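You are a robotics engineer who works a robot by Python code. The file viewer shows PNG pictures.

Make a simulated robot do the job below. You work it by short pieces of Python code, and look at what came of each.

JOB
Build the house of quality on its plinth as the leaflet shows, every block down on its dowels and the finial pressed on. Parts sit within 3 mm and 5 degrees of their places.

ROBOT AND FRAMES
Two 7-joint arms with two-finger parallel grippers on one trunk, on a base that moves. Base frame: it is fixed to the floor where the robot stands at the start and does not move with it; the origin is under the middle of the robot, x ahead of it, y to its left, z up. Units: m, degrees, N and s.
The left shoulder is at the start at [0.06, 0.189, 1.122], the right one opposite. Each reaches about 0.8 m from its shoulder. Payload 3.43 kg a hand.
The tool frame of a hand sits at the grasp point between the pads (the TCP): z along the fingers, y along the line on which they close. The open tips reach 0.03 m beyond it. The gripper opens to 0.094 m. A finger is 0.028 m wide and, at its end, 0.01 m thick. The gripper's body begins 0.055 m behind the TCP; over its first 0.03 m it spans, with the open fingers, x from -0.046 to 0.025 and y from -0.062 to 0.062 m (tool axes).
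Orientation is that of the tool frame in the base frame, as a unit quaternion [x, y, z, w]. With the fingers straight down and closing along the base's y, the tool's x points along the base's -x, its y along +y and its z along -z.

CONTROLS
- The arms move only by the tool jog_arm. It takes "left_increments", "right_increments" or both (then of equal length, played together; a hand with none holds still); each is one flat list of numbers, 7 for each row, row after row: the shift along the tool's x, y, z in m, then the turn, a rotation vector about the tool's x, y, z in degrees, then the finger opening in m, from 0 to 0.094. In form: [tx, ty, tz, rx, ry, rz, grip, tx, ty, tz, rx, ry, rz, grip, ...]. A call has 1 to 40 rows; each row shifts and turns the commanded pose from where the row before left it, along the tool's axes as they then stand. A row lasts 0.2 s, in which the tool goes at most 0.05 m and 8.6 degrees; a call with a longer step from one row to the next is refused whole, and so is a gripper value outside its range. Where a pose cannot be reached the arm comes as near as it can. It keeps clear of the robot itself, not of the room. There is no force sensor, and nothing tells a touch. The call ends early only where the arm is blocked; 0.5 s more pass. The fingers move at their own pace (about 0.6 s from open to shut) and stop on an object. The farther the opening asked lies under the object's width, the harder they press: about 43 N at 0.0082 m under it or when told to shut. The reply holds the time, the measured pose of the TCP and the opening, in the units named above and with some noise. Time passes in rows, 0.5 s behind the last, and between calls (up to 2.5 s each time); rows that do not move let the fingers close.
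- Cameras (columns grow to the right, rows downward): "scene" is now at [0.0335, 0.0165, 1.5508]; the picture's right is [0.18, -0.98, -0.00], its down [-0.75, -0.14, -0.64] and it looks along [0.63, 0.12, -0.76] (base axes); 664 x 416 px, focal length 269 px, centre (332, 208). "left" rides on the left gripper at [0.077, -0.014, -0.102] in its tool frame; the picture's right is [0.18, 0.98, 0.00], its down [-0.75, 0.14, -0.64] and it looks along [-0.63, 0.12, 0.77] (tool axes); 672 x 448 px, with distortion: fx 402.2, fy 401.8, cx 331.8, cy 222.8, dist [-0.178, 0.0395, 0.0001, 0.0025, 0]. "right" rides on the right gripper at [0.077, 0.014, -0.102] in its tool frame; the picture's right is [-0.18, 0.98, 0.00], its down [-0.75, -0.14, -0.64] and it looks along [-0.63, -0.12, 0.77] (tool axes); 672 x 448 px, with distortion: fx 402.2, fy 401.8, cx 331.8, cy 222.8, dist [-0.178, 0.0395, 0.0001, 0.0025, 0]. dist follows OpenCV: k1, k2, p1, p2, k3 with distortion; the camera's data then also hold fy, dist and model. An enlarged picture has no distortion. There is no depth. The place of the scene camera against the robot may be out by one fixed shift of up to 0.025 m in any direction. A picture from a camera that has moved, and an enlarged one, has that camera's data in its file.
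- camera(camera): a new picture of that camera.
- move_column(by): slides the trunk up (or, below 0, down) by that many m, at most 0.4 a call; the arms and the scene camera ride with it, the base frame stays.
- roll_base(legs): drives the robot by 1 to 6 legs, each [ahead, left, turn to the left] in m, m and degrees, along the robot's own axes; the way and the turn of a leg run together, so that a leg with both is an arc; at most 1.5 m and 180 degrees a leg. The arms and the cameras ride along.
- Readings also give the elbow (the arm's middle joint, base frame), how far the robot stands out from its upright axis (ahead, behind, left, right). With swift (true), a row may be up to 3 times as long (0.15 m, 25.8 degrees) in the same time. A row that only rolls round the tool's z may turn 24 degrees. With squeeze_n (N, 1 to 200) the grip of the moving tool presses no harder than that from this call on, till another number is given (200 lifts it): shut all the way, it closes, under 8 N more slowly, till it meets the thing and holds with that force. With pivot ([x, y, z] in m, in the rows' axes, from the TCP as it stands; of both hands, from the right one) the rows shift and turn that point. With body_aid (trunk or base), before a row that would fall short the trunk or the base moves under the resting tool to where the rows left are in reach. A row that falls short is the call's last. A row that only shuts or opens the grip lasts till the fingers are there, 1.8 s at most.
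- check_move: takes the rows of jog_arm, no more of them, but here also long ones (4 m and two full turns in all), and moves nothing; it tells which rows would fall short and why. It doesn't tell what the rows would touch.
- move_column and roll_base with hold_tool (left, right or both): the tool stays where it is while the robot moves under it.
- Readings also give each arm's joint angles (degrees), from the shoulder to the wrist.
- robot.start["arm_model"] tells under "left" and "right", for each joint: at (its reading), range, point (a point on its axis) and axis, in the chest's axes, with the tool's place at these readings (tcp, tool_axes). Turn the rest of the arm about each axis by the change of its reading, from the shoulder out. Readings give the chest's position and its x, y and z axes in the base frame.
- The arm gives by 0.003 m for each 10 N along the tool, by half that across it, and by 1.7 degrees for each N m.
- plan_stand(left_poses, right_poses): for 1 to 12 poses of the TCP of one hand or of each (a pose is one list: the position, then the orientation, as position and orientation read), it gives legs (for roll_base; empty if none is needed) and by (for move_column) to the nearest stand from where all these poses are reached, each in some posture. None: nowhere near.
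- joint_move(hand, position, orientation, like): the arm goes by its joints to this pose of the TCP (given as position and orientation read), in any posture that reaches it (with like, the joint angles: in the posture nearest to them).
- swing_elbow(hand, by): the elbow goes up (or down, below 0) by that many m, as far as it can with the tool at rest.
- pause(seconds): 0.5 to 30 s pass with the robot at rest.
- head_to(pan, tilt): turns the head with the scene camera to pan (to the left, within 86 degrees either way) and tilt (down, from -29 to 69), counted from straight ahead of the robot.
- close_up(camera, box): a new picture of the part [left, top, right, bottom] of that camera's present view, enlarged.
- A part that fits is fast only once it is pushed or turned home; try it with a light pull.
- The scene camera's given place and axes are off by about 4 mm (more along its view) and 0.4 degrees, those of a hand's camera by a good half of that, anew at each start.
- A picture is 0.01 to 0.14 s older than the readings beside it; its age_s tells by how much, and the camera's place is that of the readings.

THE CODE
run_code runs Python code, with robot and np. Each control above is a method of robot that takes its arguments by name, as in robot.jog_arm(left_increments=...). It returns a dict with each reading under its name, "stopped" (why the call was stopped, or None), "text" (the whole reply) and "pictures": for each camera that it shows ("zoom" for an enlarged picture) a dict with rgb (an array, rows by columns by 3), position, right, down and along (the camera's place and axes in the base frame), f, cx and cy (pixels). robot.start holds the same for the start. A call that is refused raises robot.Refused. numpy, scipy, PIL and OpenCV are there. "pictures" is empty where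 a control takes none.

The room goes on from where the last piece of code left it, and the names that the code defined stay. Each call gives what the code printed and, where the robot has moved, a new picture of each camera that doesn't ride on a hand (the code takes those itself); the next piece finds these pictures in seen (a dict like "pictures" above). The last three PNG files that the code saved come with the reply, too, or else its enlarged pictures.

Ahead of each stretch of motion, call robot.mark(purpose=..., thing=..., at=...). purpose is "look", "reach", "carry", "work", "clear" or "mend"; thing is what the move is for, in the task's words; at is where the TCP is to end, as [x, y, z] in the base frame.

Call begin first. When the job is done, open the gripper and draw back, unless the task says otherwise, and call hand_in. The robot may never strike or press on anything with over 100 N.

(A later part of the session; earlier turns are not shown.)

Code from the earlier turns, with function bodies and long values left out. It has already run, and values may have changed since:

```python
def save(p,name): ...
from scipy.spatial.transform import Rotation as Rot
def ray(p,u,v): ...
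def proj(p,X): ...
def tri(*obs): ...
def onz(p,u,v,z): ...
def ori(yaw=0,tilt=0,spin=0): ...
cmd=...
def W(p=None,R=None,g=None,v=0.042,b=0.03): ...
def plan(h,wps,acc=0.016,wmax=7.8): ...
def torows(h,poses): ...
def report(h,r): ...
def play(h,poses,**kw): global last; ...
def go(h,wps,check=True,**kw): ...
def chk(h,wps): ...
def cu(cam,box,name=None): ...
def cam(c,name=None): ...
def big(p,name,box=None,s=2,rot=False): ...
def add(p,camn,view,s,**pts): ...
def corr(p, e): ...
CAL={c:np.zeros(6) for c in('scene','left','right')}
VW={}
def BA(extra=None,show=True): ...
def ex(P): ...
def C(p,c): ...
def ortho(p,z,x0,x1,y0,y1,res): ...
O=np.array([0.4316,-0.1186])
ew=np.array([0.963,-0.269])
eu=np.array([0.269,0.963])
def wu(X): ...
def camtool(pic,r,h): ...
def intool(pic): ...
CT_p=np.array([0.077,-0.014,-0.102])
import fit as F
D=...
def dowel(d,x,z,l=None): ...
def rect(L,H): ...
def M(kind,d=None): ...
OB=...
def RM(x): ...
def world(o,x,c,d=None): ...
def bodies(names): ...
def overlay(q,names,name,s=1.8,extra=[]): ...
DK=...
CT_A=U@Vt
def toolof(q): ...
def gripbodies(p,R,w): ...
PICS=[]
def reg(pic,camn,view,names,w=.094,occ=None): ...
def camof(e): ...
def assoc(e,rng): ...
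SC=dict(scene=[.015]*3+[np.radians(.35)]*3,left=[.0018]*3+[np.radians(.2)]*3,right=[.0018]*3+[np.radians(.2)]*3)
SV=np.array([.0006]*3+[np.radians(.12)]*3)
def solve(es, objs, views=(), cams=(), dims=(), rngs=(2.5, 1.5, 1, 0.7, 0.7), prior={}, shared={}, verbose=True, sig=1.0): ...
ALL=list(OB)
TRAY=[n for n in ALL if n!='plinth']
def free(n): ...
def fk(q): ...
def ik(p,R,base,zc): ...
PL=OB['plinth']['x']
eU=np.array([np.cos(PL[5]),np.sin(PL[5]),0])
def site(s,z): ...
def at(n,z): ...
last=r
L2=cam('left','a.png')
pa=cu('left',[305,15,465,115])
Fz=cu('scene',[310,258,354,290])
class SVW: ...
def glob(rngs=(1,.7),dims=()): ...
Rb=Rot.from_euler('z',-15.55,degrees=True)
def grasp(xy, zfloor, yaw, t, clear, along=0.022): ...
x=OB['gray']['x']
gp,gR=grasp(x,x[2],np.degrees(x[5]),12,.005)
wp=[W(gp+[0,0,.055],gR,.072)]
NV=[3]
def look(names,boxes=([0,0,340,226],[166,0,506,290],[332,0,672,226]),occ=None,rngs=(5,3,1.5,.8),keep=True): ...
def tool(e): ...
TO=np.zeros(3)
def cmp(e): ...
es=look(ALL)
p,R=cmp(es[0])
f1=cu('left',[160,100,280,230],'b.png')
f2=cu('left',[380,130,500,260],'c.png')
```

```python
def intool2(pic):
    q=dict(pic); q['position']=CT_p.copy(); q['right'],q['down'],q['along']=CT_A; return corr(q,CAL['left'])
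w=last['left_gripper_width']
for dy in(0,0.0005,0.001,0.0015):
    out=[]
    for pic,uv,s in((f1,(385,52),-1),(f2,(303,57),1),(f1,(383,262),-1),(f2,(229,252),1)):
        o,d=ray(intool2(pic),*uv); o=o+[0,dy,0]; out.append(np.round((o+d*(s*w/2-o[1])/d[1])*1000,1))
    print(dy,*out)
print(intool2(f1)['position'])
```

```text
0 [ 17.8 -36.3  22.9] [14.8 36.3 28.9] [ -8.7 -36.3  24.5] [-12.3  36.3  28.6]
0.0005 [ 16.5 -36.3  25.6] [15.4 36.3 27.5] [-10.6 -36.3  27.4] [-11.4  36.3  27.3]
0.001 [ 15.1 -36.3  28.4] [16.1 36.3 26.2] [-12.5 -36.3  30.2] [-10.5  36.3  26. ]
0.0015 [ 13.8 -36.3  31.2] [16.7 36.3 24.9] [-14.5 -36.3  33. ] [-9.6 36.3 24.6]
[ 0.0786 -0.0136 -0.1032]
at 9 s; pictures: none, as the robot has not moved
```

```python
TO=np.array([.0022,-.0007,0])
OFF=[np.zeros(3),Rot.identity()]
def setoff(e):
    p,R=cmp(e); OFF[0]=p-cmd['left']['p']; OFF[1]=R*cmd['left']['R'].inv()
def G(p,R=None,g=None,**k): return W(np.array(p)-OFF[0],None if R is None else OFF[1].inv()*R,g,**k)
def hold(g,n=1):
    c=cmd['left']; return [(c['p'].copy(),c['R'],g)]*n
def down_close(p,R,g,v=.025,**kw):
    ps=plan('left',[G(p,R,v=v)]); ps+=[(ps[-1][0],ps[-1][1],ps[-1][2]),(ps[-1][0],ps[-1][1],g)]
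    return play('left',ps,**kw)
setoff(es[0])
x=OB['gray']['x']; gp,gR=grasp(x,x[2],np.degrees(x[5]),12,.004)
robot.mark(purpose='reach',thing='grey foundation block',at=gp.tolist())
down_close(gp,gR,.046)
def clone(n,m,x=None):
    OB[m]=dict(k=OB[n]['k'],x=(OB[n]['x'] if x is None else x).copy())
TRAYNOW=[n for n in TRAY if n!='gray']
clone('gray','gray_g')
es=look(TRAYNOW+['gray_g'],rngs=None)
solve(es,{'gray_g':[0,1,2,3,4,5]},views=[es[0]['view']],rngs=(3,2,1,.6),prior={'gray_g':(OB['gray']['x'],[.002,.002,.001,.02,.02,.02])})
p,R=cmp(es[0]); print('in tool',R.inv().apply(OB['gray_g']['x'][:3]-p), OB['gray']['x'])
overlay(camof(es[1]),TRAYNOW+['gray_g'],'a.png'); H=cam('left','b.png')
```

```text
tool est - cmd mm [-2.13 -1.06 -1.3 ] deg [-0.12  0.31  0.38]
t=10.7 left pos [0.8553 0.0023 0.8421] err mm [-1.8  0.4  0.5] rot err [-0.02  0.37  0.2 ] grip 0.0559 J [-1.0, 56.6, 9.1, 78.5, -0.7, 23.7, 2.0] stopped None
l4 [-0.9 -0.1  0.4] [-0.09 -0.15 -0.  ]
gray_g  [ 0.8587 -0.0004  0.8054] [  1.12   2.17 -15.22] n 45 med mm 0.05 sd [0.29 0.27 0.25 1.03 0.41 0.14]
tool est - cmd mm [-2.35 -0.95 -0.82] deg [-0.2   0.18  0.19]
in tool [ 0.0033 -0.0003  0.0354] [ 0.8594 -0.0003  0.804   0.      0.     -0.2609]
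at 11 s; pictures: scene, a.png, b.png
```

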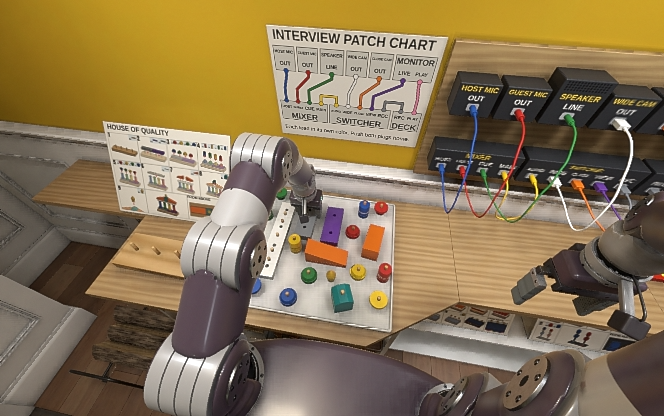

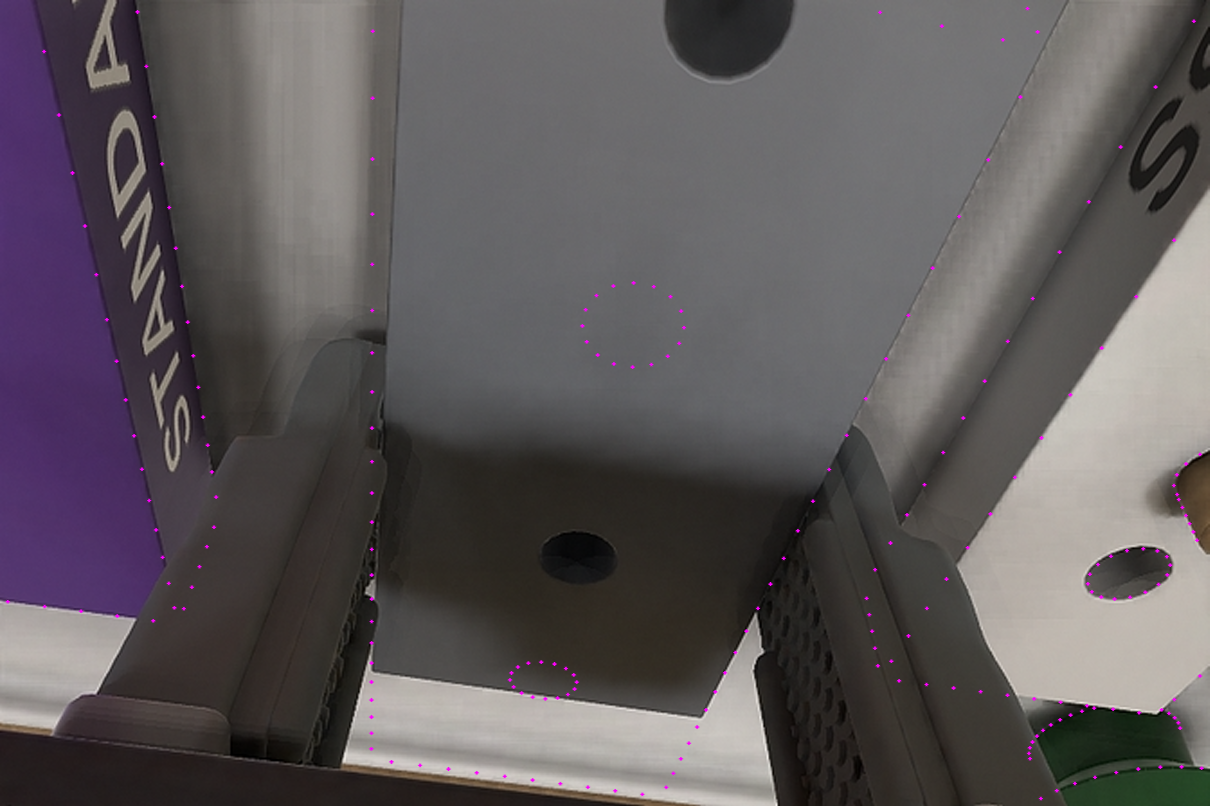

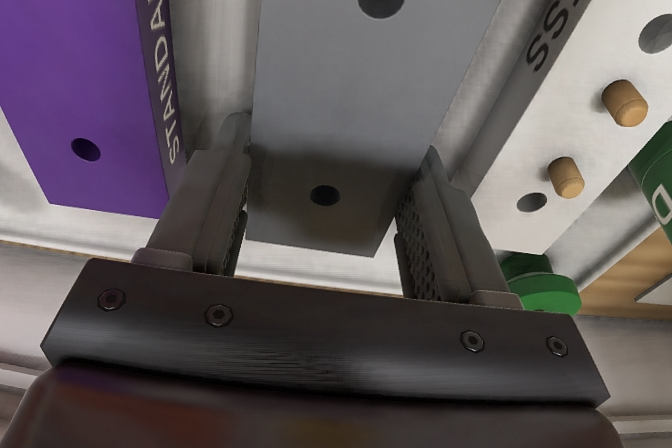

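```python
Z=cu('scene',[270,180,350,250]); overlay(C(Z,'scene2'),TRAY,'a.png')
q=camof(es[1])
for uv in((728,18),(578,557),(372,670),(702,716)):
    print(onz(q,uv[0]/1.8,uv[1]/1.8,.828))
print(last['text'])
```

```text
[0.7961 0.0186 0.828 ]
[ 0.8647 -0.0015  0.828 ]
[ 0.8904 -0.038   0.828 ]
[0.9057 0.0157 0.828 ]
time_s: 10.7
left_position: [0.8553, 0.0023, 0.8421]
left_orientation: [0.131, 0.986, -0.013, 0.103]
left_gripper_width: 0.0559
left_joint angles: [-1.0, 56.6, 9.1, 78.5, -0.7, 23.7, 2.0]
left_elbow: [0.6339, 0.0626, 1.2457]
right_position: [0.4176, -0.4193, 1.0988]
right_orientation: [0.137, 0.991, 0.0, -0.001]
right_gripper_width: 0.0938
right_joint angles: [35.9, -0.5, -2.4, 130.3, -0.1, 52.6, -35.8]
right_elbow: [0.2705, -0.2343, 1.4423]
left joints allow a turn about the tool's z of: [170.0, -170.0]
trunk travel left (down, up): [-0.694, 0.296]
robot x, y, heading: [0.248, -0.0147, -15.5]
stands out: [0.615, 0.26, 0.255, 0.405]
chest position: [0.2481, -0.0155, 1.1216]
chest axes: [[0.9634, -0.2679, -0.0014], [0.2679, 0.9634, 0.0003], [0.0013, -0.0007, 1.0]]
head pan, tilt: [10.4, 49.8]
at 11 s; pictures: a.png
```

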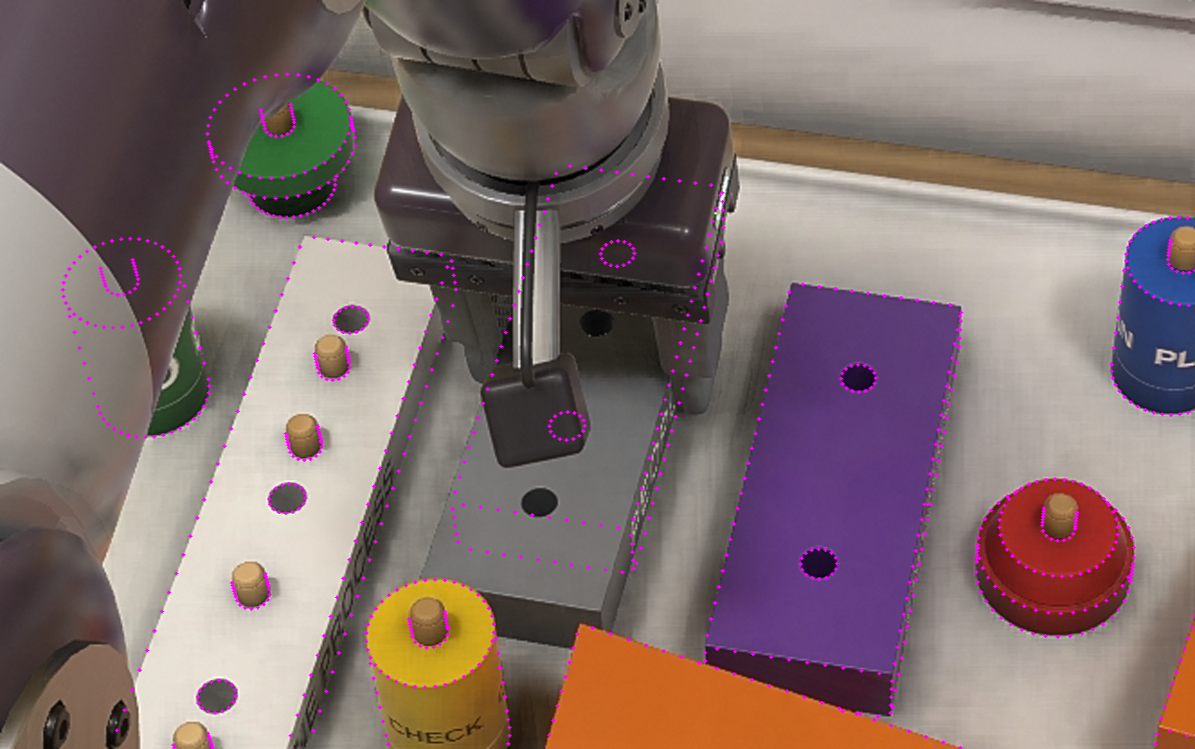

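```python
OB['gray_g']['x']=np.array([.8304,.0086,.804,0,0,np.radians(-15.8)])
solve(es,{'gray_g':[0,1,2,3,4,5]},views=[es[0]['view']],rngs=(3,2,1,.6),prior={'gray_g':(OB['gray_g']['x'].copy(),[.005,.005,.001,.02,.02,.05])})
for e in es: e['skip']=True
setoff(es[0])
x=OB['gray_g']['x'].copy(); gp,gR=grasp(x,.804,np.degrees(x[5]),12,.005); print(gp)
robot.mark(purpose='mend',thing='grey foundation block',at=gp.tolist())
play('left',hold(.072))
down_close(gp,gR,.046)
es=look(TRAYNOW+['gray_g'],rngs=None,keep=False)
solve(es,{'gray_g':[0,1,2,3,4,5]},views=[es[0]['view']],rngs=(3,2,1,.6),prior={'gray_g':(x,[.002,.002,.001,.02,.02,.02])})
p,R=cmp(es[0]); print('in tool',R.inv().apply(OB['gray_g']['x'][:3]-p))
overlay(camof(es[1]),TRAYNOW+['gray_g'],'a.png')
```

```text
l4 [-0.8 -0.1  0.3] [-0.08 -0.16 -0.  ]
gray_g  [0.8304 0.0086 0.8038] [ -0.01  -0.24 -16.22] n 104 med mm 0.08 sd [0.14 0.12 0.14 0.34 0.18 0.09]
tool est - cmd mm [-2.35 -0.94 -0.82] deg [-0.2   0.19  0.18]
[0.826  0.0098 0.8413]
t=11.4 left pos [0.857  0.0015 0.8411] err mm [-0.1 -0.4 -0.5] rot err [-0.02  0.37  0.2 ] grip 0.0717 J [-1.0, 56.8, 9.1, 78.3, -0.7, 23.8, 2.0] stopped None
t=12.8 left pos [0.8272 0.0104 0.8438] err mm [-1.2 -0.4  1.7] rot err [-0.27  0.03  0.33] grip 0.0551 J [-1.0, 51.3, 12.4, 86.0, -0.4, 18.1, 0.8] stopped None
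l5 [ 0.2 -0.2  1.5] [-0.02 -0.13  0.05]
gray_g  [0.8304 0.0089 0.8038] [  0.45  -0.33 -16.3 ] n 97 med mm 0.04 sd [0.13 0.14 0.12 0.37 0.19 0.08]
tool est - cmd mm [-2.3  -1.02 -1.02] deg [-0.21  0.08  0.38]
in tool [0.0035 0.0004 0.0374]
at 13 s; pictures: scene, a.png
```

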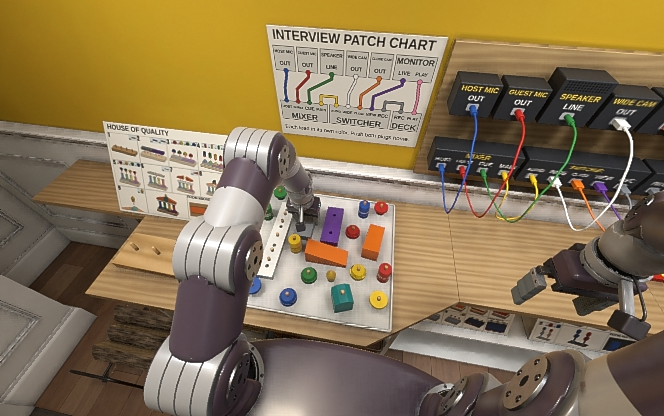

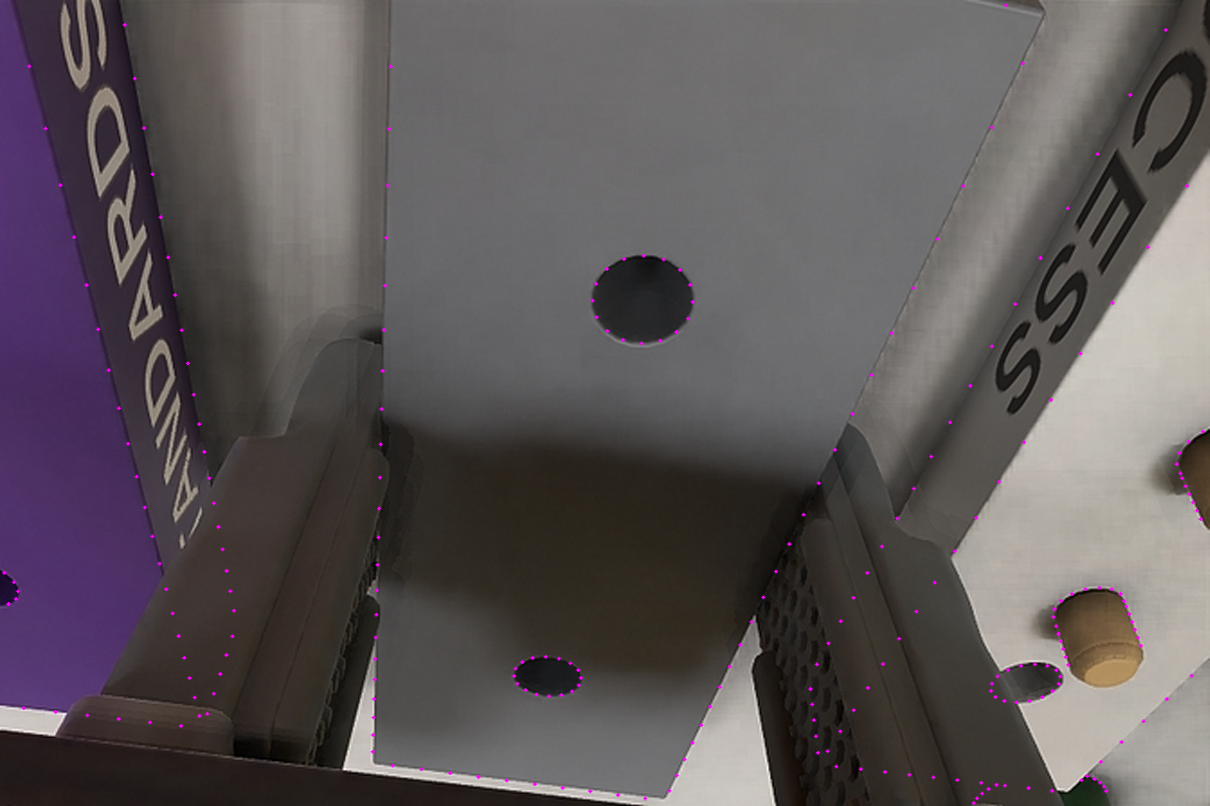

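```python
HELD={}
def inhand(e,n):
    p,R=tool(e); x=OB[n]['x']; HELD.update(n=n,p=R.inv().apply(x[:3]-p),R=R.inv()*Rot.from_matrix(RM(x)))
    print('in hand mm',np.round(HELD['p']*1000,2),'obj tilt deg',np.round(np.degrees(x[3:5]),2))
def toolfor(p,Ro):
    R=Ro*HELD['R'].inv(); return np.array(p)-R.apply(HELD['p']),R
def Z(a): return Rot.from_euler('z',a)
def pose2x(p,R):
    z=R.apply([0,0,1]); ax=np.cross([0,0,1],z); s=np.linalg.norm(ax); rv=ax/s*np.arctan2(s,z[2]) if s>1e-9 else np.zeros(3)
    Rz=(Rot.from_rotvec(rv).inv()*R).as_rotvec()[2]; return np.r_[p,rv[:2],Rz]
def heldnow():
    p=cmd['left']['p']+OFF[0]; R=OFF[1]*cmd['left']['R']; return pose2x(p+R.apply(HELD['p']),R*HELD['R'])
def axes():
    global PL,eU,eW
    PL=OB['plinth']['x']; eU=np.array([np.cos(PL[5]),np.sin(PL[5]),0]); eW=np.array([eU[1],-eU[0],0])
axes()
OB['gray_g']['x'][3:5]=0
setoff(es[0]); inhand(es[0],'gray_g')
tp,tR=toolfor(site(.072,0),Z(PL[5]))
p0=cmd['left']['p']+OFF[0]
wp=[G(p0+[0,0,.095],v=.035,b=.04),G(tp-.03*eU-.065*eW+[0,0,.06],tR)]
chk('left',wp)
robot.mark(purpose='carry',thing='grey foundation block',at=tp.tolist())
go('left',wp)
H=cam('left','b.png')
clone('gray_g','held',heldnow())
es=look(['plinth','held'],rngs=None)
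overlay(camof(es[0]),['plinth','held'],'a.png')
```

```text
tool est - cmd mm [-2.3  -1.02 -1.02] deg [-0.21  0.08  0.38]
in hand mm [ 3.51  0.38 37.38] obj tilt deg [0. 0.]
17 rows: every row is in reach
t=17.0 left pos [0.6725 0.4782 0.9268] err mm [-0.9 -0.6  0.4] rot err [-0.29  0.02  0.4 ] grip 0.0551 J [58.9, 34.0, 16.2, 94.5, -14.3, 25.5, 43.4] stopped None
at 17 s; pictures: scene, b.png, a.png
```

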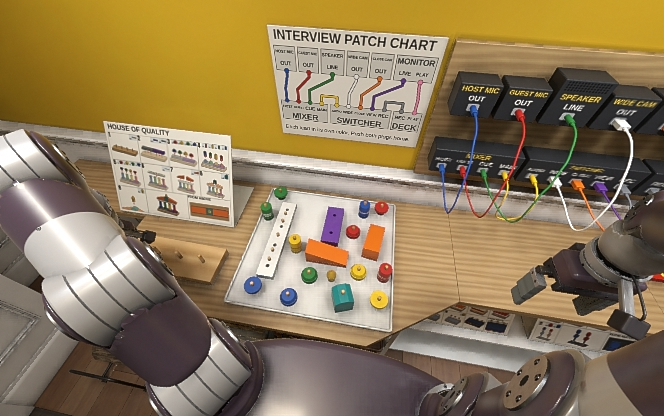

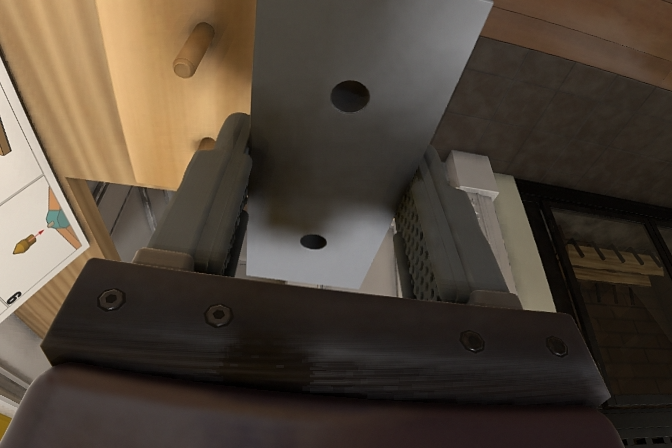

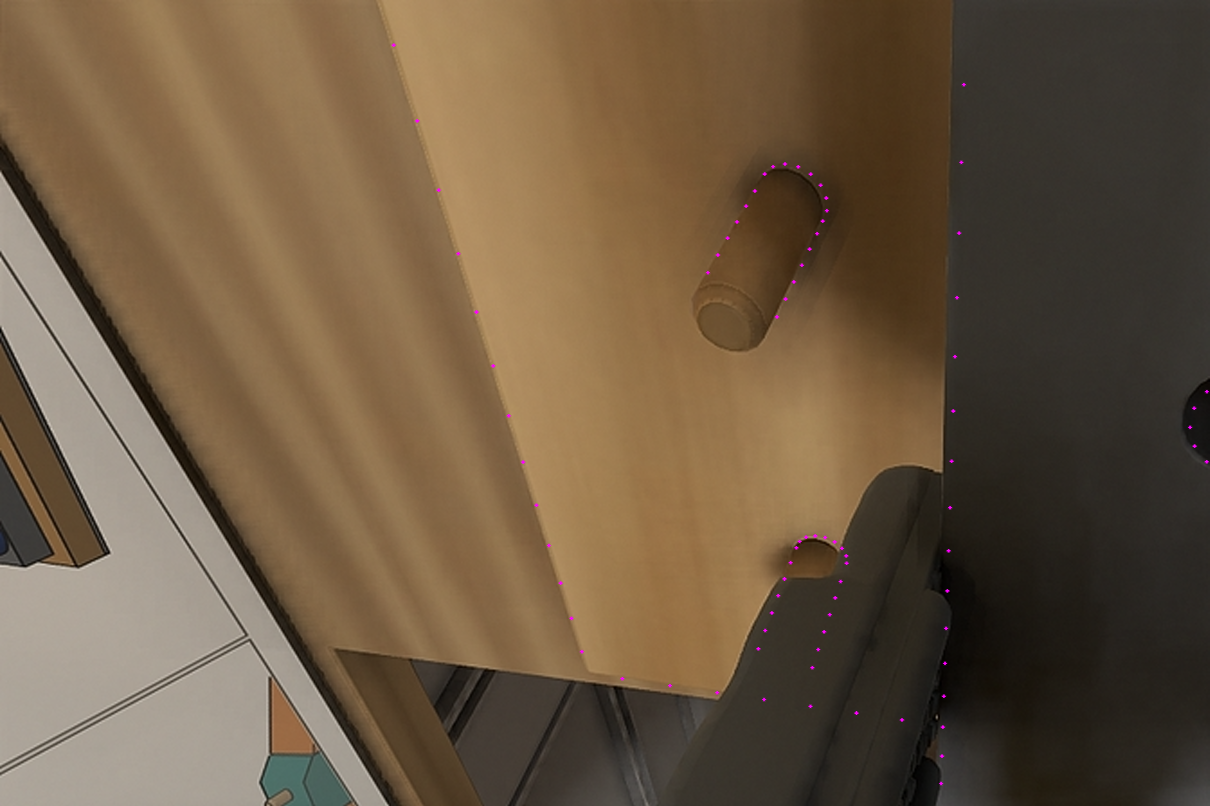

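```python
def dowel(d,x,z,l=None):
    l=l or d['dl']; return [('f',x,0,z,d['dr'],z+l-d['dc'],d['dr'],'bs'),('f',x,0,z+l-d['dc'],d['dr'],z+l,d['dr']-d['dc'],'t')]
DK['plinth']=['pL','pW','pitch','dr','pd','dc']
for k in('base','col','cap','beam','key'): DK[k]=DK[k]+['dl','dc']
v=es[0]['view']
es+=[reg(cu('left',b),'left',v,['plinth','held'],w=.055) for b in([130,5,260,95],[120,110,250,200])]
x0=OB['held']['x'].copy()
solve(es,{'held':[0,1,2,3,4,5]},views=[v],rngs=(3,2,1,.6),prior={'held':(x0,[.002,.002,.002,.03,.03,.02])})
for e in es: e['names']=['plinth']
clone('held','held_%s'%v)
for e in es: e['occ']=['plinth','held_%s'%v]
A=glob(rngs=(1,.7,.5),dims=['pL','pW','pd','dl','dc'])
axes()
for e in es: e['names']=['plinth','held']; e['occ']=['plinth','held']
solve(es,{'held':[0,1,2,3,4,5]},rngs=(2,1,.6),prior={'held':(x0,[.002,.002,.002,.03,.03,.02])})
clone('held','held_%s'%v)
for e in es: e['names']=['plinth']; e['occ']=['plinth','held_%s'%v]
setoff(es[0]); inhand(es[0],'held')
overlay(camof(es[3]),['plinth','held'],'a.png'); overlay(camof(es[1]),['plinth','held'],'b.png')
```

```text
l6 [ 1.1 -0.5 -0.6] [-0.05 -0.11  0.06]
held    [0.6718 0.4809 0.888 ] [-0.01 -0.42 74.02] n 105 med mm 0.05 sd [0.23 0.25 0.35 0.2  0.39 0.12]
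scene [ 8.8 12.  -5.7] [-0.42  0.37 -0.32] sd [0.85 1.14 1.18 0.02 0.04 0.05]
scene2 [11.5  7.8 -2.4] [-0.52  0.34 -0.34] sd [0.71 1.2  1.18 0.03 0.05 0.05]
left [ 1.6 -0.2 -2. ] [0.24 0.01 0.25] sd [0.56 1.21 1.   0.06 0.07 0.07]
l0 [-0.4  0.5 -0.3] [ 0.05 -0.01  0.01]
l1 [ 0.2 -0.2  0.1] [-0.02 -0.03  0.06]
l2 [ 0.7 -0.3 -0. ] [0.05 0.03 0.04]
l3 [-0.4 -0.5  0.5] [ 0.03  0.01 -0.04]
l6 [ 0.1  0.4 -0.5] [-0.02  0.01  0.03]
{'pL': 154.83, 'pW': 54.55, 'pd': 36.31, 'dl': 11.79, 'dc': 1.22}
bbase   [0.5719 0.071  0.8041] [0. 0. 0.] n 719 med mm 0.09 sd [0.6  0.58]
bcap    [0.6068 0.1686 0.8041] [0. 0. 0.] n 633 med mm 0.09 sd [0.56 0.58]
bcol    [ 0.8491 -0.1857  0.8041] [0. 0. 0.] n 262 med mm 0.1 sd [0.76 0.7 ]
beam    [0.7719 0.1058 0.8041] [  0.     0.   -14.66] n 2154 med mm 0.12 sd [0.58 0.65 0.06]
gbase   [0.6318 0.0114 0.8041] [0. 0. 0.] n 756 med mm 0.11 sd [0.63 0.59]
gcap    [0.9551 0.1027 0.8041] [0. 0. 0.] n 425 med mm 0.13 sd [0.59 0.76]
gcol    [0.8674 0.1447 0.8041] [0. 0. 0.] n 404 med mm 0.14 sd [0.57 0.7 ]
gray    [0.8593 0.0007 0.8041] [  0.     0.   -14.94] n 1010 med mm 0.11 sd [0.63 0.7  0.07]
key     [ 0.5469 -0.0755  0.8041] [  0.     0.   -84.29] n 551 med mm 0.11 sd [0.68 0.58 0.12]
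purple  [ 0.8011 -0.0733  0.8041] [  0.     0.   -14.91] n 864 med mm 0.12 sd [0.68 0.66 0.07]
rbase   [ 0.7736 -0.1378  0.8041] [0. 0. 0.] n 571 med mm 0.13 sd [0.72 0.65]
rcap    [ 0.8551 -0.2477  0.8041] [0. 0. 0.] n 260 med mm 0.11 sd [0.81 0.7 ]
rcol    [ 0.6107 -0.2048  0.8041] [0. 0. 0.] n 300 med mm 0.06 sd [0.77 0.59]
wA      [0.7064 0.0137 0.8041] [   0.      0.   -105.11] n 588 med mm 0.08 sd [0.63 0.62 0.08]
wB      [ 0.6733 -0.174   0.8041] [  0.     0.   -23.47] n 438 med mm 0.08 sd [0.75 0.61 0.08]
ybase   [ 0.6296 -0.1337  0.8041] [0. 0. 0.] n 410 med mm 0.09 sd [0.72 0.59]
ycap    [ 0.5364 -0.1738  0.8041] [0. 0. 0.] n 364 med mm 0.07 sd [0.75 0.58]
ycol    [0.7303 0.0493 0.8041] [0. 0. 0.] n 578 med mm 0.09 sd [0.61 0.63]
plinth  [0.7228 0.4248 0.8281] [ 0.  0. 74.] n 859 med mm 0.19 sd [0.57 0.62 1.5  0.07]
held    [0.6716 0.4816 0.8888] [-0.   -0.32 74.15] n 100 med mm 0.05 sd [0.15 0.13 0.12 0.19 0.39 0.09]
tool est - cmd mm [-1.91 -1.22 -0.7 ] deg [-0.26  0.02  0.43]
in hand mm [ 3.9   1.   36.88] obj tilt deg [-0.   -0.32]
at 17 s; pictures: a.png, b.png
```

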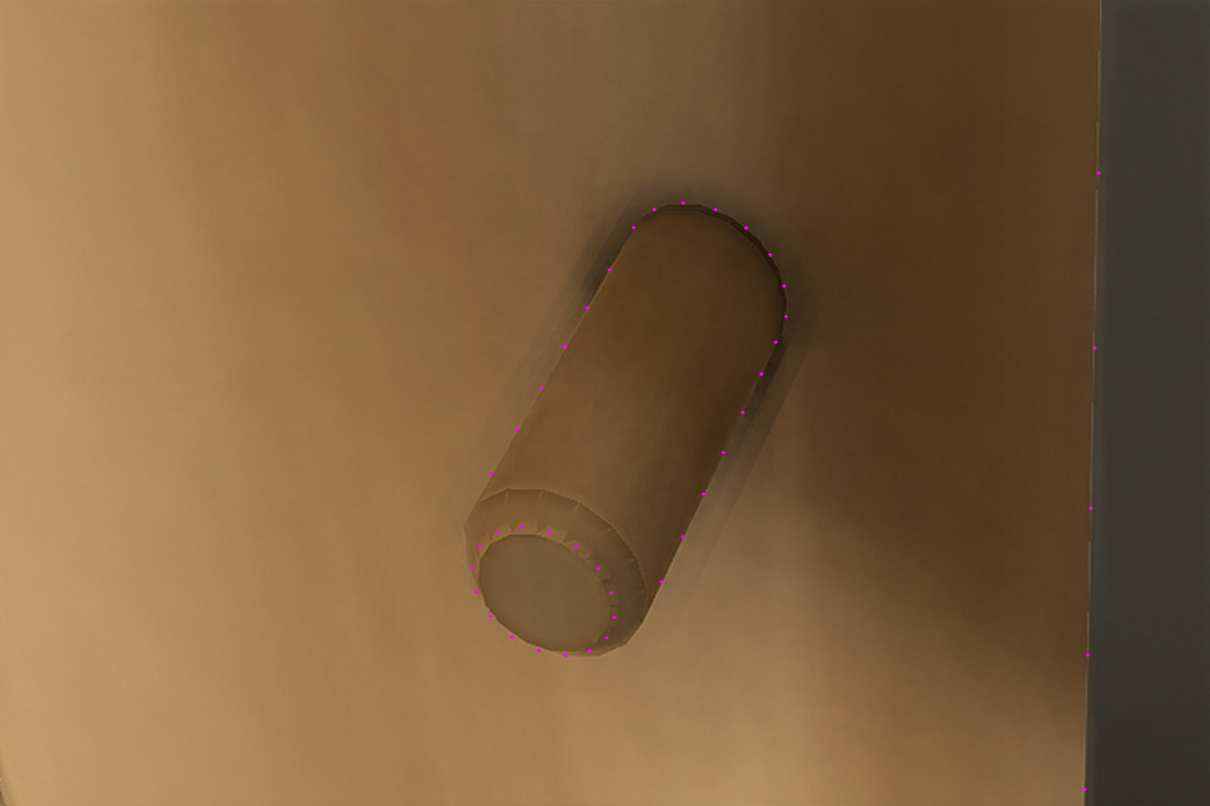

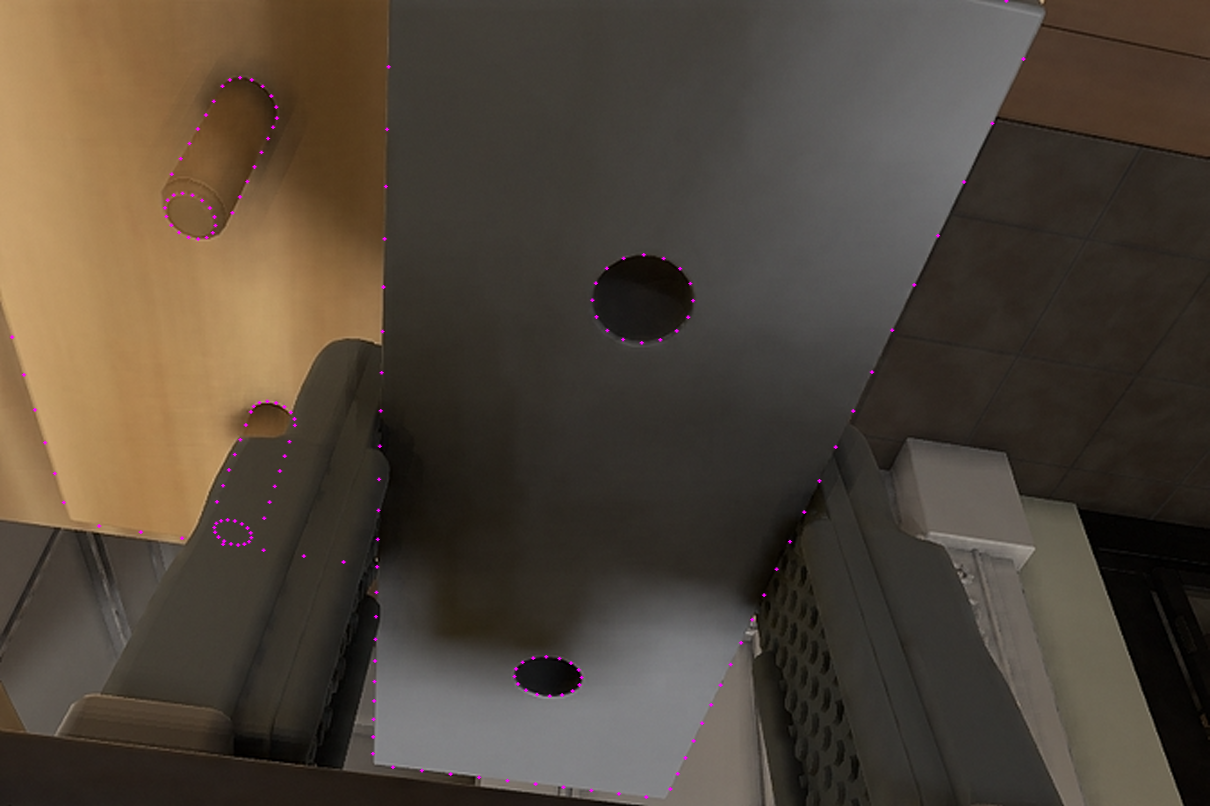

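```python
CAMT=np.array([0.0764,-0.0132,-0.1032]); D['pd']=.036; D['dl']=.012; D['dc']=.0015
def tool(e):
    R=toolof(corr(e['pic'],VW[e['view']]))[1]; return camof(e)['position']-R@CAMT,Rot.from_matrix(R)
setoff(es[0]); inhand(es[0],'held')
tp,tR=toolfor(site(.072,0),Z(PL[5]))
wp=[G(tp+[0,0,.056],tR,v=.03,b=.012),G(tp+[0,0,.040],v=.012,b=0),G(tp+[0,0,.029],v=.005)]
ps=plan('left',wp); print(np.round([(p-ps[-1][0])*1000 for p,_,_ in ps],1))
robot.mark(purpose='carry',thing='grey foundation block',at=tp.tolist())
play('left',ps)
OB['held']['x']=heldnow(); x0=OB['held']['x'].copy()
es=look(['plinth','held'],rngs=None,keep=False)
solve(es,{'held':[0,1,2,3,4,5]},views=[es[0]['view']],rngs=(3,2,1,.6),prior={'held':(x0,[.002,.002,.003,.03,.03,.02])})
cmp(es[0]); print('held - site mm',(OB['held']['x'][:3]-site(.072,0))*1000)
overlay(camof(es[1]),['plinth','held'],'a.png'); H=cam('left','b.png')
```

```text
tool est - cmd mm [-3.06 -1.04 -0.58] deg [-0.26  0.02  0.43]
in hand mm [ 3.79 -0.16 37.03] obj tilt deg [-0.   -0.32]
[[-59.6 -10.4  31. ]
 [-33.3  -5.8  29.2]
 [ -7.8  -1.4  27.5]
 [  0.    0.   18.8]
 [  0.    0.    9.9]
 [  0.    0.    4.9]
 [  0.    0.    0. ]]
t=19.5 left pos [0.7425 0.4909 0.8931] err mm [-2.2 -0.3 -1.6] rot err [-0.19  0.37  0.21] grip 0.0551 J [54.0, 48.5, 12.2, 77.6, -13.7, 32.8, 46.4] stopped None
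l7 [ 0.3  0.7 -0.5] [-0.05  0.01  0.05]
held    [0.7419 0.4938 0.8561] [ 0.13  0.34 73.88] n 96 med mm 0.06 sd [0.26 0.61 0.23 0.23 0.41 0.13]
tool est - cmd mm [-3.69 -1.35 -1.5 ] deg [-0.13  0.27  0.3 ]
held - site mm [-0.8348 -0.2127 28.0473]
at 20 s; pictures: scene, a.png, b.png
```

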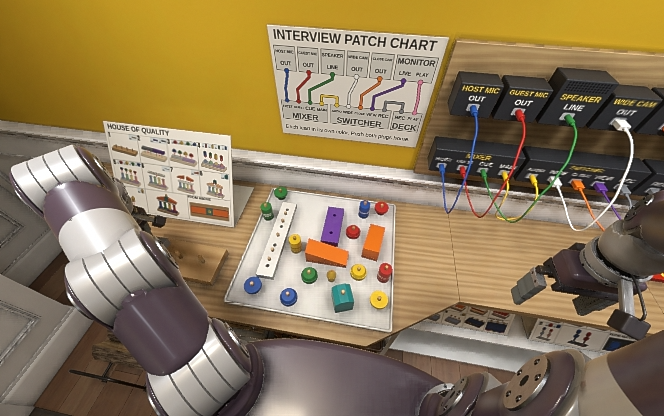

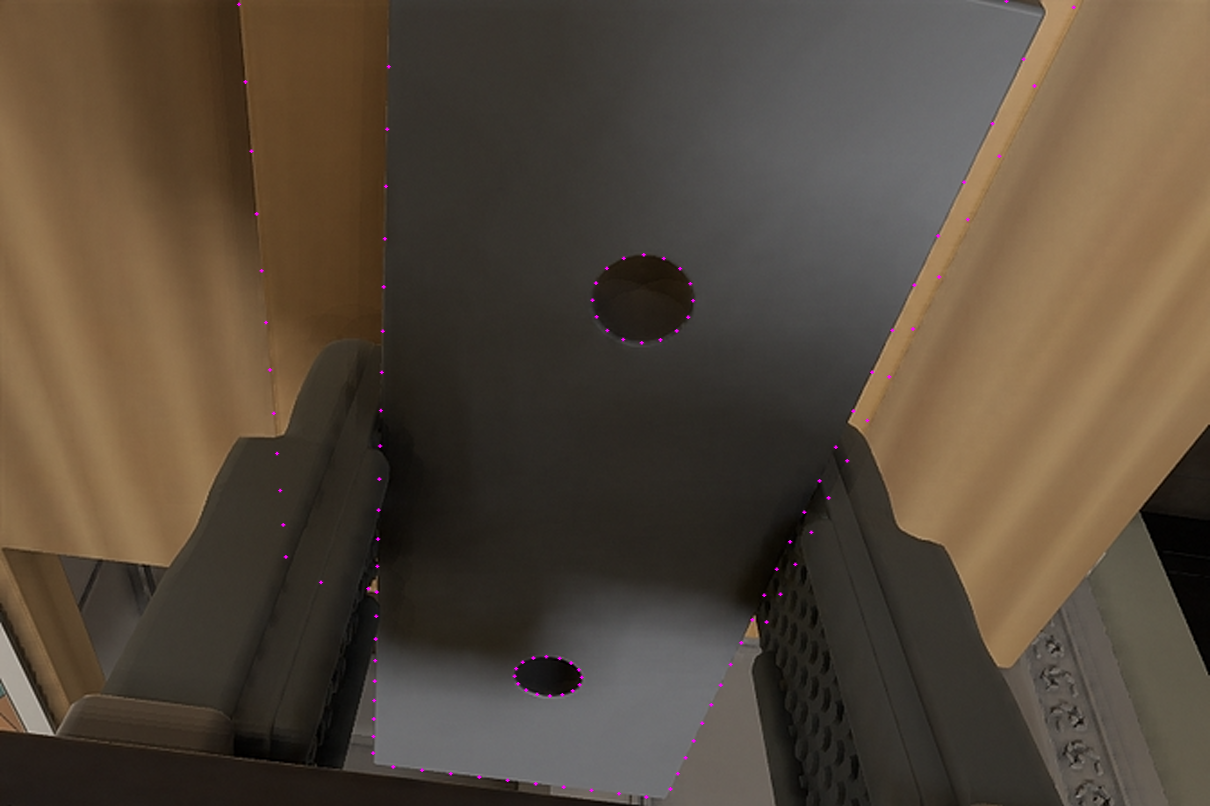

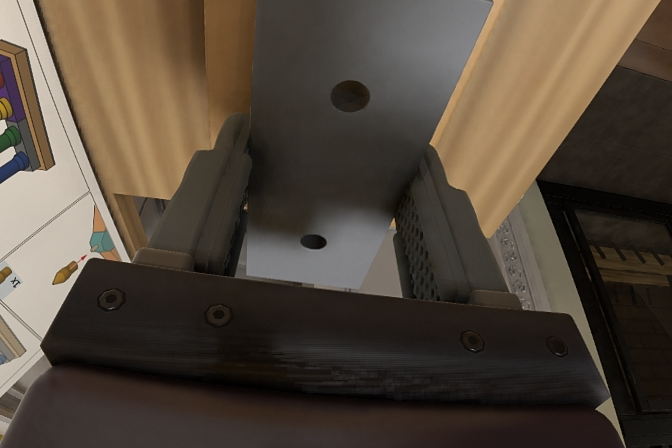

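```python
setoff(es[0]); 
tp,tR=toolfor(site(.072,0),Z(PL[5]))
go('left',[G(tp+[0,0,.006],v=.011,b=0),G(tp+[0,0,-.0008],v=.005)])
OB['held']['x']=heldnow(); x0=OB['held']['x'].copy()
es=look(['plinth','held'],rngs=None,keep=False)
solve(es,{'held':[0,1,2,3,4,5]},views=[es[0]['view']],rngs=(3,2,1,.6),prior={'held':(x0,[.002,.002,.003,.03,.03,.02])})
cmp(es[0]); print('held - site mm',(OB['held']['x'][:3]-site(.072,0))*1000)
overlay(camof(es[1]),['plinth','held'],'a.png')
```

```text
tool est - cmd mm [-3.69 -1.35 -1.5 ] deg [-0.13  0.27  0.3 ]
t=20.6 left pos [0.7437 0.4916 0.8667] err mm [-1.6  0.1  0.9] rot err [-0.2   0.22  0.1 ] grip 0.0551 J [53.9, 51.6, 13.3, 76.1, -14.7, 30.1, 47.6] stopped None
l8 [ 0.  -0.4  0.6] [0.02 0.12 0.07]
held    [0.7429 0.494  0.8284] [ 0.15  0.57 73.9 ] n 77 med mm 0.05 sd [0.17 0.2  0.19 0.24 0.43 0.12]
tool est - cmd mm [-3.23 -1.35 -0.54] deg [-0.08  0.29  0.26]
held - site mm [0.2019 0.0373 0.2693]
at 21 s; pictures: scene, a.png
```

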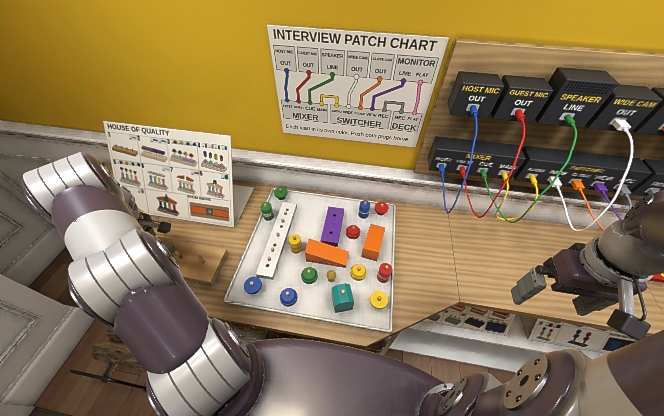

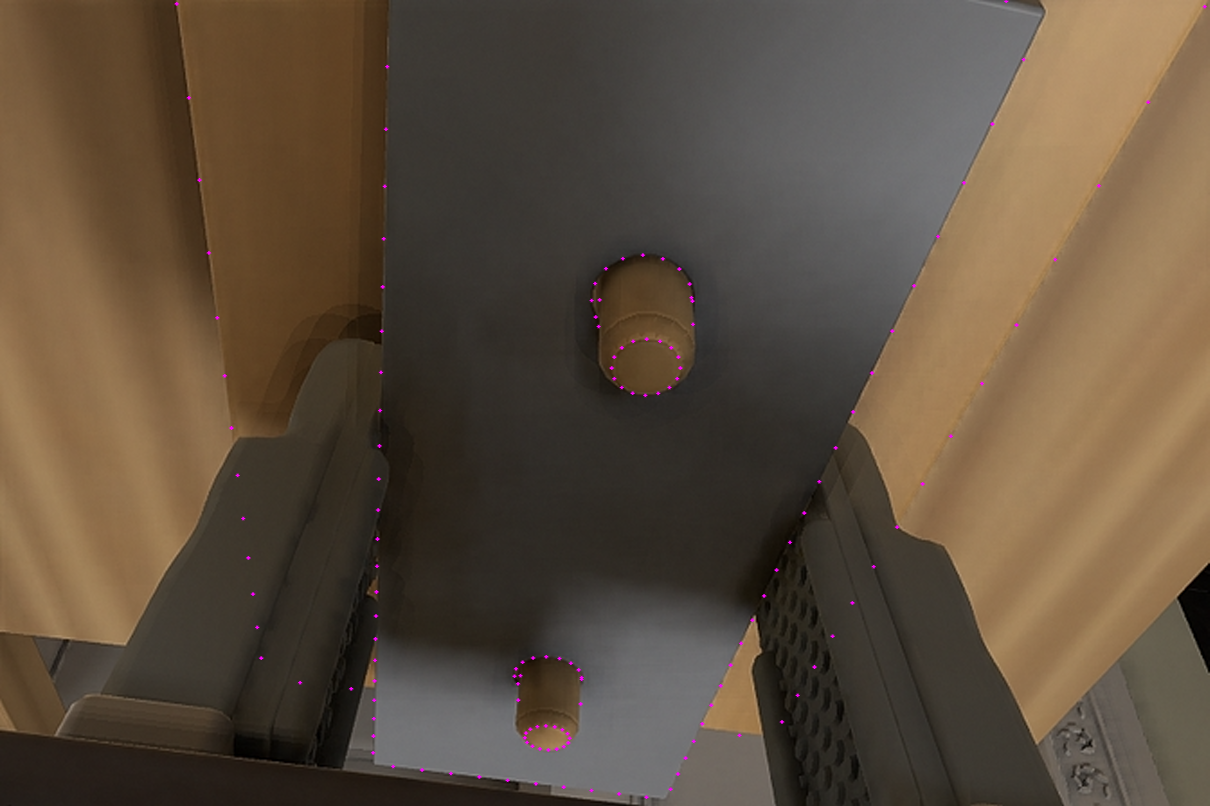

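```python
def intool3(pic):
    q=intool2(pic); q['position']=CAMT.copy(); return q
for uv in((303,57),(345,61),(385,85),(410,125),(440,203),(503,227),(530,280),(555,350),(620,448)):
    o,d=ray(intool3(f2),*uv); X=o+d*(.013-o[0])/d[0]; print(np.round([X[1]*1000-36.3,X[2]*1000],1),end=' ')
print()
def boxpts(x0,x1,y0,y1,z0,z1,s):
    g=[np.linspace(a,b,max(2,int(np.ceil((b-a)/s))+1)) for a,b in((x0,x1),(y0,y1),(z0,z1))]; X=np.stack(np.meshgrid(*g,indexing='ij'),-1); m=np.ones(X.shape[:3],bool); m[1:-1,1:-1,1:-1]=False; return X[m]
def handpts(w):
    f=np.vstack([boxpts(-.014,.014,w/2,w/2+.0105,.008,.028,.003),boxpts(-.014,.014,w/2-.001,w/2+.017,-.055,.008,.004)])
    return dict(finger=np.vstack([f,f*[1,-1,1]]),body=boxpts(-.046,.025,-.062,.062,-.12,-.055,.006),camera=boxpts(.06,.10,-.034,.006,-.13,-.085,.006))
def sdist(model,X):
    d=np.full(len(X),9.)
    for s in model:
        if s[0]=='f':
            _,x,y,z0,r0,z1,r1,fl=s; z=X[:,2]; a=np.hypot(X[:,0]-x,X[:,1]-y)-(r0+(r1-r0)*np.clip((z-z0)/(z1-z0),0,1)); b=np.maximum(z0-z,z-z1)
        elif s[0]=='p':
            po=np.array(s[1]); b=np.abs(X[:,1])-s[2]; a=np.full(len(X),-9.)
            for i in range(len(po)):
                p,q=po[i],po[(i+1)%len(po)]; u=(q-p)/np.linalg.norm(q-p); a=np.maximum(a,-(u[0]*(X[:,2]-p[1])-u[1]*(X[:,0]-p[0])))
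        else: continue
        d=np.minimum(d,np.where((a>0)&(b>0),np.hypot(a,b),np.maximum(a,b)))
    return d
M0=M
D.update(nr=.011,nh=.016,nR=.014,nz=.03,nH=.05,nt=.002)
def M(kind,d=None):
    d=d or D
    if kind=='fin': return [('f',0,0,0,d['nr'],d['nh'],d['nr'],'bs'),('f',0,0,d['nh'],d['nr'],d['nz'],d['nR'],'t'),('f',0,0,d['nz'],d['nR'],d['nH'],d['nt'],'t')]
    return M0(kind,d)
DK['fin']=['nr','nR','nz','nH']
OB['fin']=dict(k='fin',x=np.r_[onz(C(Fz,'scene2'),483/1.5,402/1.5,.804)[:2],.804,0,0,0]); print(OB['fin'])
def clearance(poses,names,heldk=None,show=.012,sub=2):
    best={}; prev=(cmd['left']['p'],cmd['left']['R'],cmd['left']['g']); B=bodies(names)
    for k,(p,R,g) in enumerate(poses):
        hp=handpts(g if not heldk else last['left_gripper_width'])
        if heldk: hp['held']=HELD['R'].apply(F.curves(M(heldk),np.array([1,0,1.]))[0])+HELD['p']
        for t in np.arange(1,sub+1)/sub:
            pp=prev[0]+(p-prev[0])*t+OFF[0]; RR=OFF[1]*prev[1]*Rot.from_rotvec((prev[1].inv()*R).as_rotvec()*t)
            for part,X in hp.items():
                Xw=RR.apply(X)+pp
                for n,(m,op,oR) in zip(names,B):
                    if np.linalg.norm(op-pp)>.33: continue
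                    d=sdist(m,(Xw-op)@oR).min()
                    if d<best.get((part,n),(9,))[0]: best[part,n]=(d,k)
                d=(.288+np.clip(Xw[:,2]-.805,0,1)*.55-(Xw[:,:2]-O)@ew); u=(Xw[:,:2]-O)@eu; d=np.maximum(np.maximum(d,.465-u),Xw[:,2]-1.07).min()
                if d<best.get((part,'leaflet'),(9,))[0]: best[part,'leaflet']=(d,k)
        prev=(p,R,g)
    print(len(poses),'rows; near:',{f'{a}-{b}':(round(float(d)*1000,1),k) for (a,b),(d,k) in best.items() if d<show}); return best
plan0=plan
def plan(h,wps,**k):
    # the opening changes in one step, at the start of its leg
    ps=plan0(h,[dict(w,g=i+1.) for i,w in enumerate(wps)],**k) if False else None
    g0=cmd[h]['g']; cmd[h]['g']=0.
    try: ps=plan0(h,[dict(w,g=i+1.) for i,w in enumerate(wps)],**k)
    finally: cmd[h]['g']=g0
    gs=[g0]
    for w in wps: gs.append(gs[-1] if w['g'] is None else w['g'])
    return [(p,R,gs[min(len(wps),int(np.ceil(s-0.15)))] if s>0.15 else gs[1]) for p,R,s in ps]
clone('held','gray_p',np.r_[OB['held']['x'][:2],PL[2],0,0,OB['held']['x'][5]])
TRAYNOW=[n for n in TRAY if n!='gray']+['fin']; HOUSE=['plinth','gray_p']
x=OB['purple']['x']; gp,gR=grasp(x,x[2],np.degrees(x[5]),12,.005)
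p0=cmd['left']['p']+OFF[0]
wp=[G(p0+[0,0,.085],g=.072,v=.035,b=.04),G(gp+[-.01,.08,.11],gR,.063,b=.06),G(gp+[0,0,.055])]
ps=hold(.072)+plan('left',wp)
clearance(ps+[(gp-OFF[0],ps[-1][1],.063)],TRAYNOW+HOUSE)
print(robot.check_move(left_increments=torows('left',ps))['text'])
```

```text
[ 0.2 28. ] [ 5.2 28.7] [ 8.8 24.6] [ 9.5 16.5] [8.5 2. ] [14.1 -0.5] [14.  -8.7] [ 12.7 -18.6] [ 14.  -29.9] 
{'k': 'fin', 'x': array([ 0.6193, -0.0527,  0.804 ,  0.    ,  0.    ,  0.    ])}
20 rows; near: {'finger-plinth': (5.5, 0), 'finger-gray_p': (6.9, 0), 'finger-purple': (3.5, 19), 'finger-rbase': (3.5, 19)}
every row is in reach
at 21 s; pictures: scene
```

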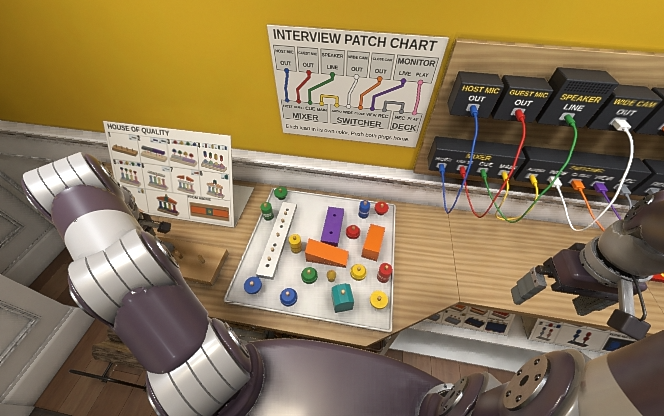

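```python
def release(g,thing,up=.085):
    robot.mark(purpose='clear',thing=thing,at=(cmd['left']['p']+[0,0,up]).tolist()); play('left',hold(g))
def fitfree(es,n,fr=None,rngs=(5,3,1.5,.7),sg=(.004,.004,.001,.01,.01,.03),view=True):
    x0=OB[n]['x'].copy(); fr=free(n) if fr is None else fr
    solve(es,{n:fr},views=[es[0]['view']] if view else [],rngs=rngs,prior={n:(x0,sg)})
    print(n,'moved mm',np.round((OB[n]['x'][:3]-x0[:3])*1000,2),'deg',np.round(np.degrees(OB[n]['x'][3:]-x0[3:]),2))
def free(n): return [0,1] if OB[n]['k'] in('base','col','cap','fin') else [0,1,5]
release(.072,'grey foundation block')
robot.mark(purpose='reach',thing='purple foundation block',at=gp.tolist())
play('left',ps[1:])
es=look([n for n in TRAYNOW if n!='fin'],keep=False); fitfree(es,'purple',rngs=(2,1,.6)); setoff(es[0])
overlay(camof(es[1]),TRAYNOW,'a.png',s=1.3)
Zs=cu('scene',[100,205,240,295]); overlay(C(Zs,'scene2'),HOUSE,'b.png',s=1.3)
```

```text
t=21.2 left pos [0.7436 0.4914 0.8639] err mm [-1.7 -0.1 -1.9] rot err [-0.28  0.3   0.2 ] grip 0.072 J [53.9, 51.7, 13.3, 76.1, -14.6, 30.0, 47.6] stopped None
t=25.8 left pos [ 0.8006 -0.0712  0.8971] err mm [ 0.3 -0.5 -0.7] rot err [0.04 0.2  0.32] grip 0.0632 J [-12.1, 45.0, 11.2, 86.8, -6.5, 25.5, 18.3] stopped None
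l9 [-0.6  0.1 -0.1] [-0.09 -0.1   0.02]
l9 [-0.6  0.1 -0. ] [-0.08 -0.11  0.02]
purple  [ 0.801  -0.0732  0.8041] [  0.     0.   -14.97] n 166 med mm 0.03 sd [0.06 0.05 0.05]
purple moved mm [-0.04  0.01  0.  ] deg [ 0.    0.   -0.05]
tool est - cmd mm [-1.4  -1.09 -1.71] deg [0.08 0.21 0.33]
at 26 s; pictures: scene, a.png, b.png
```

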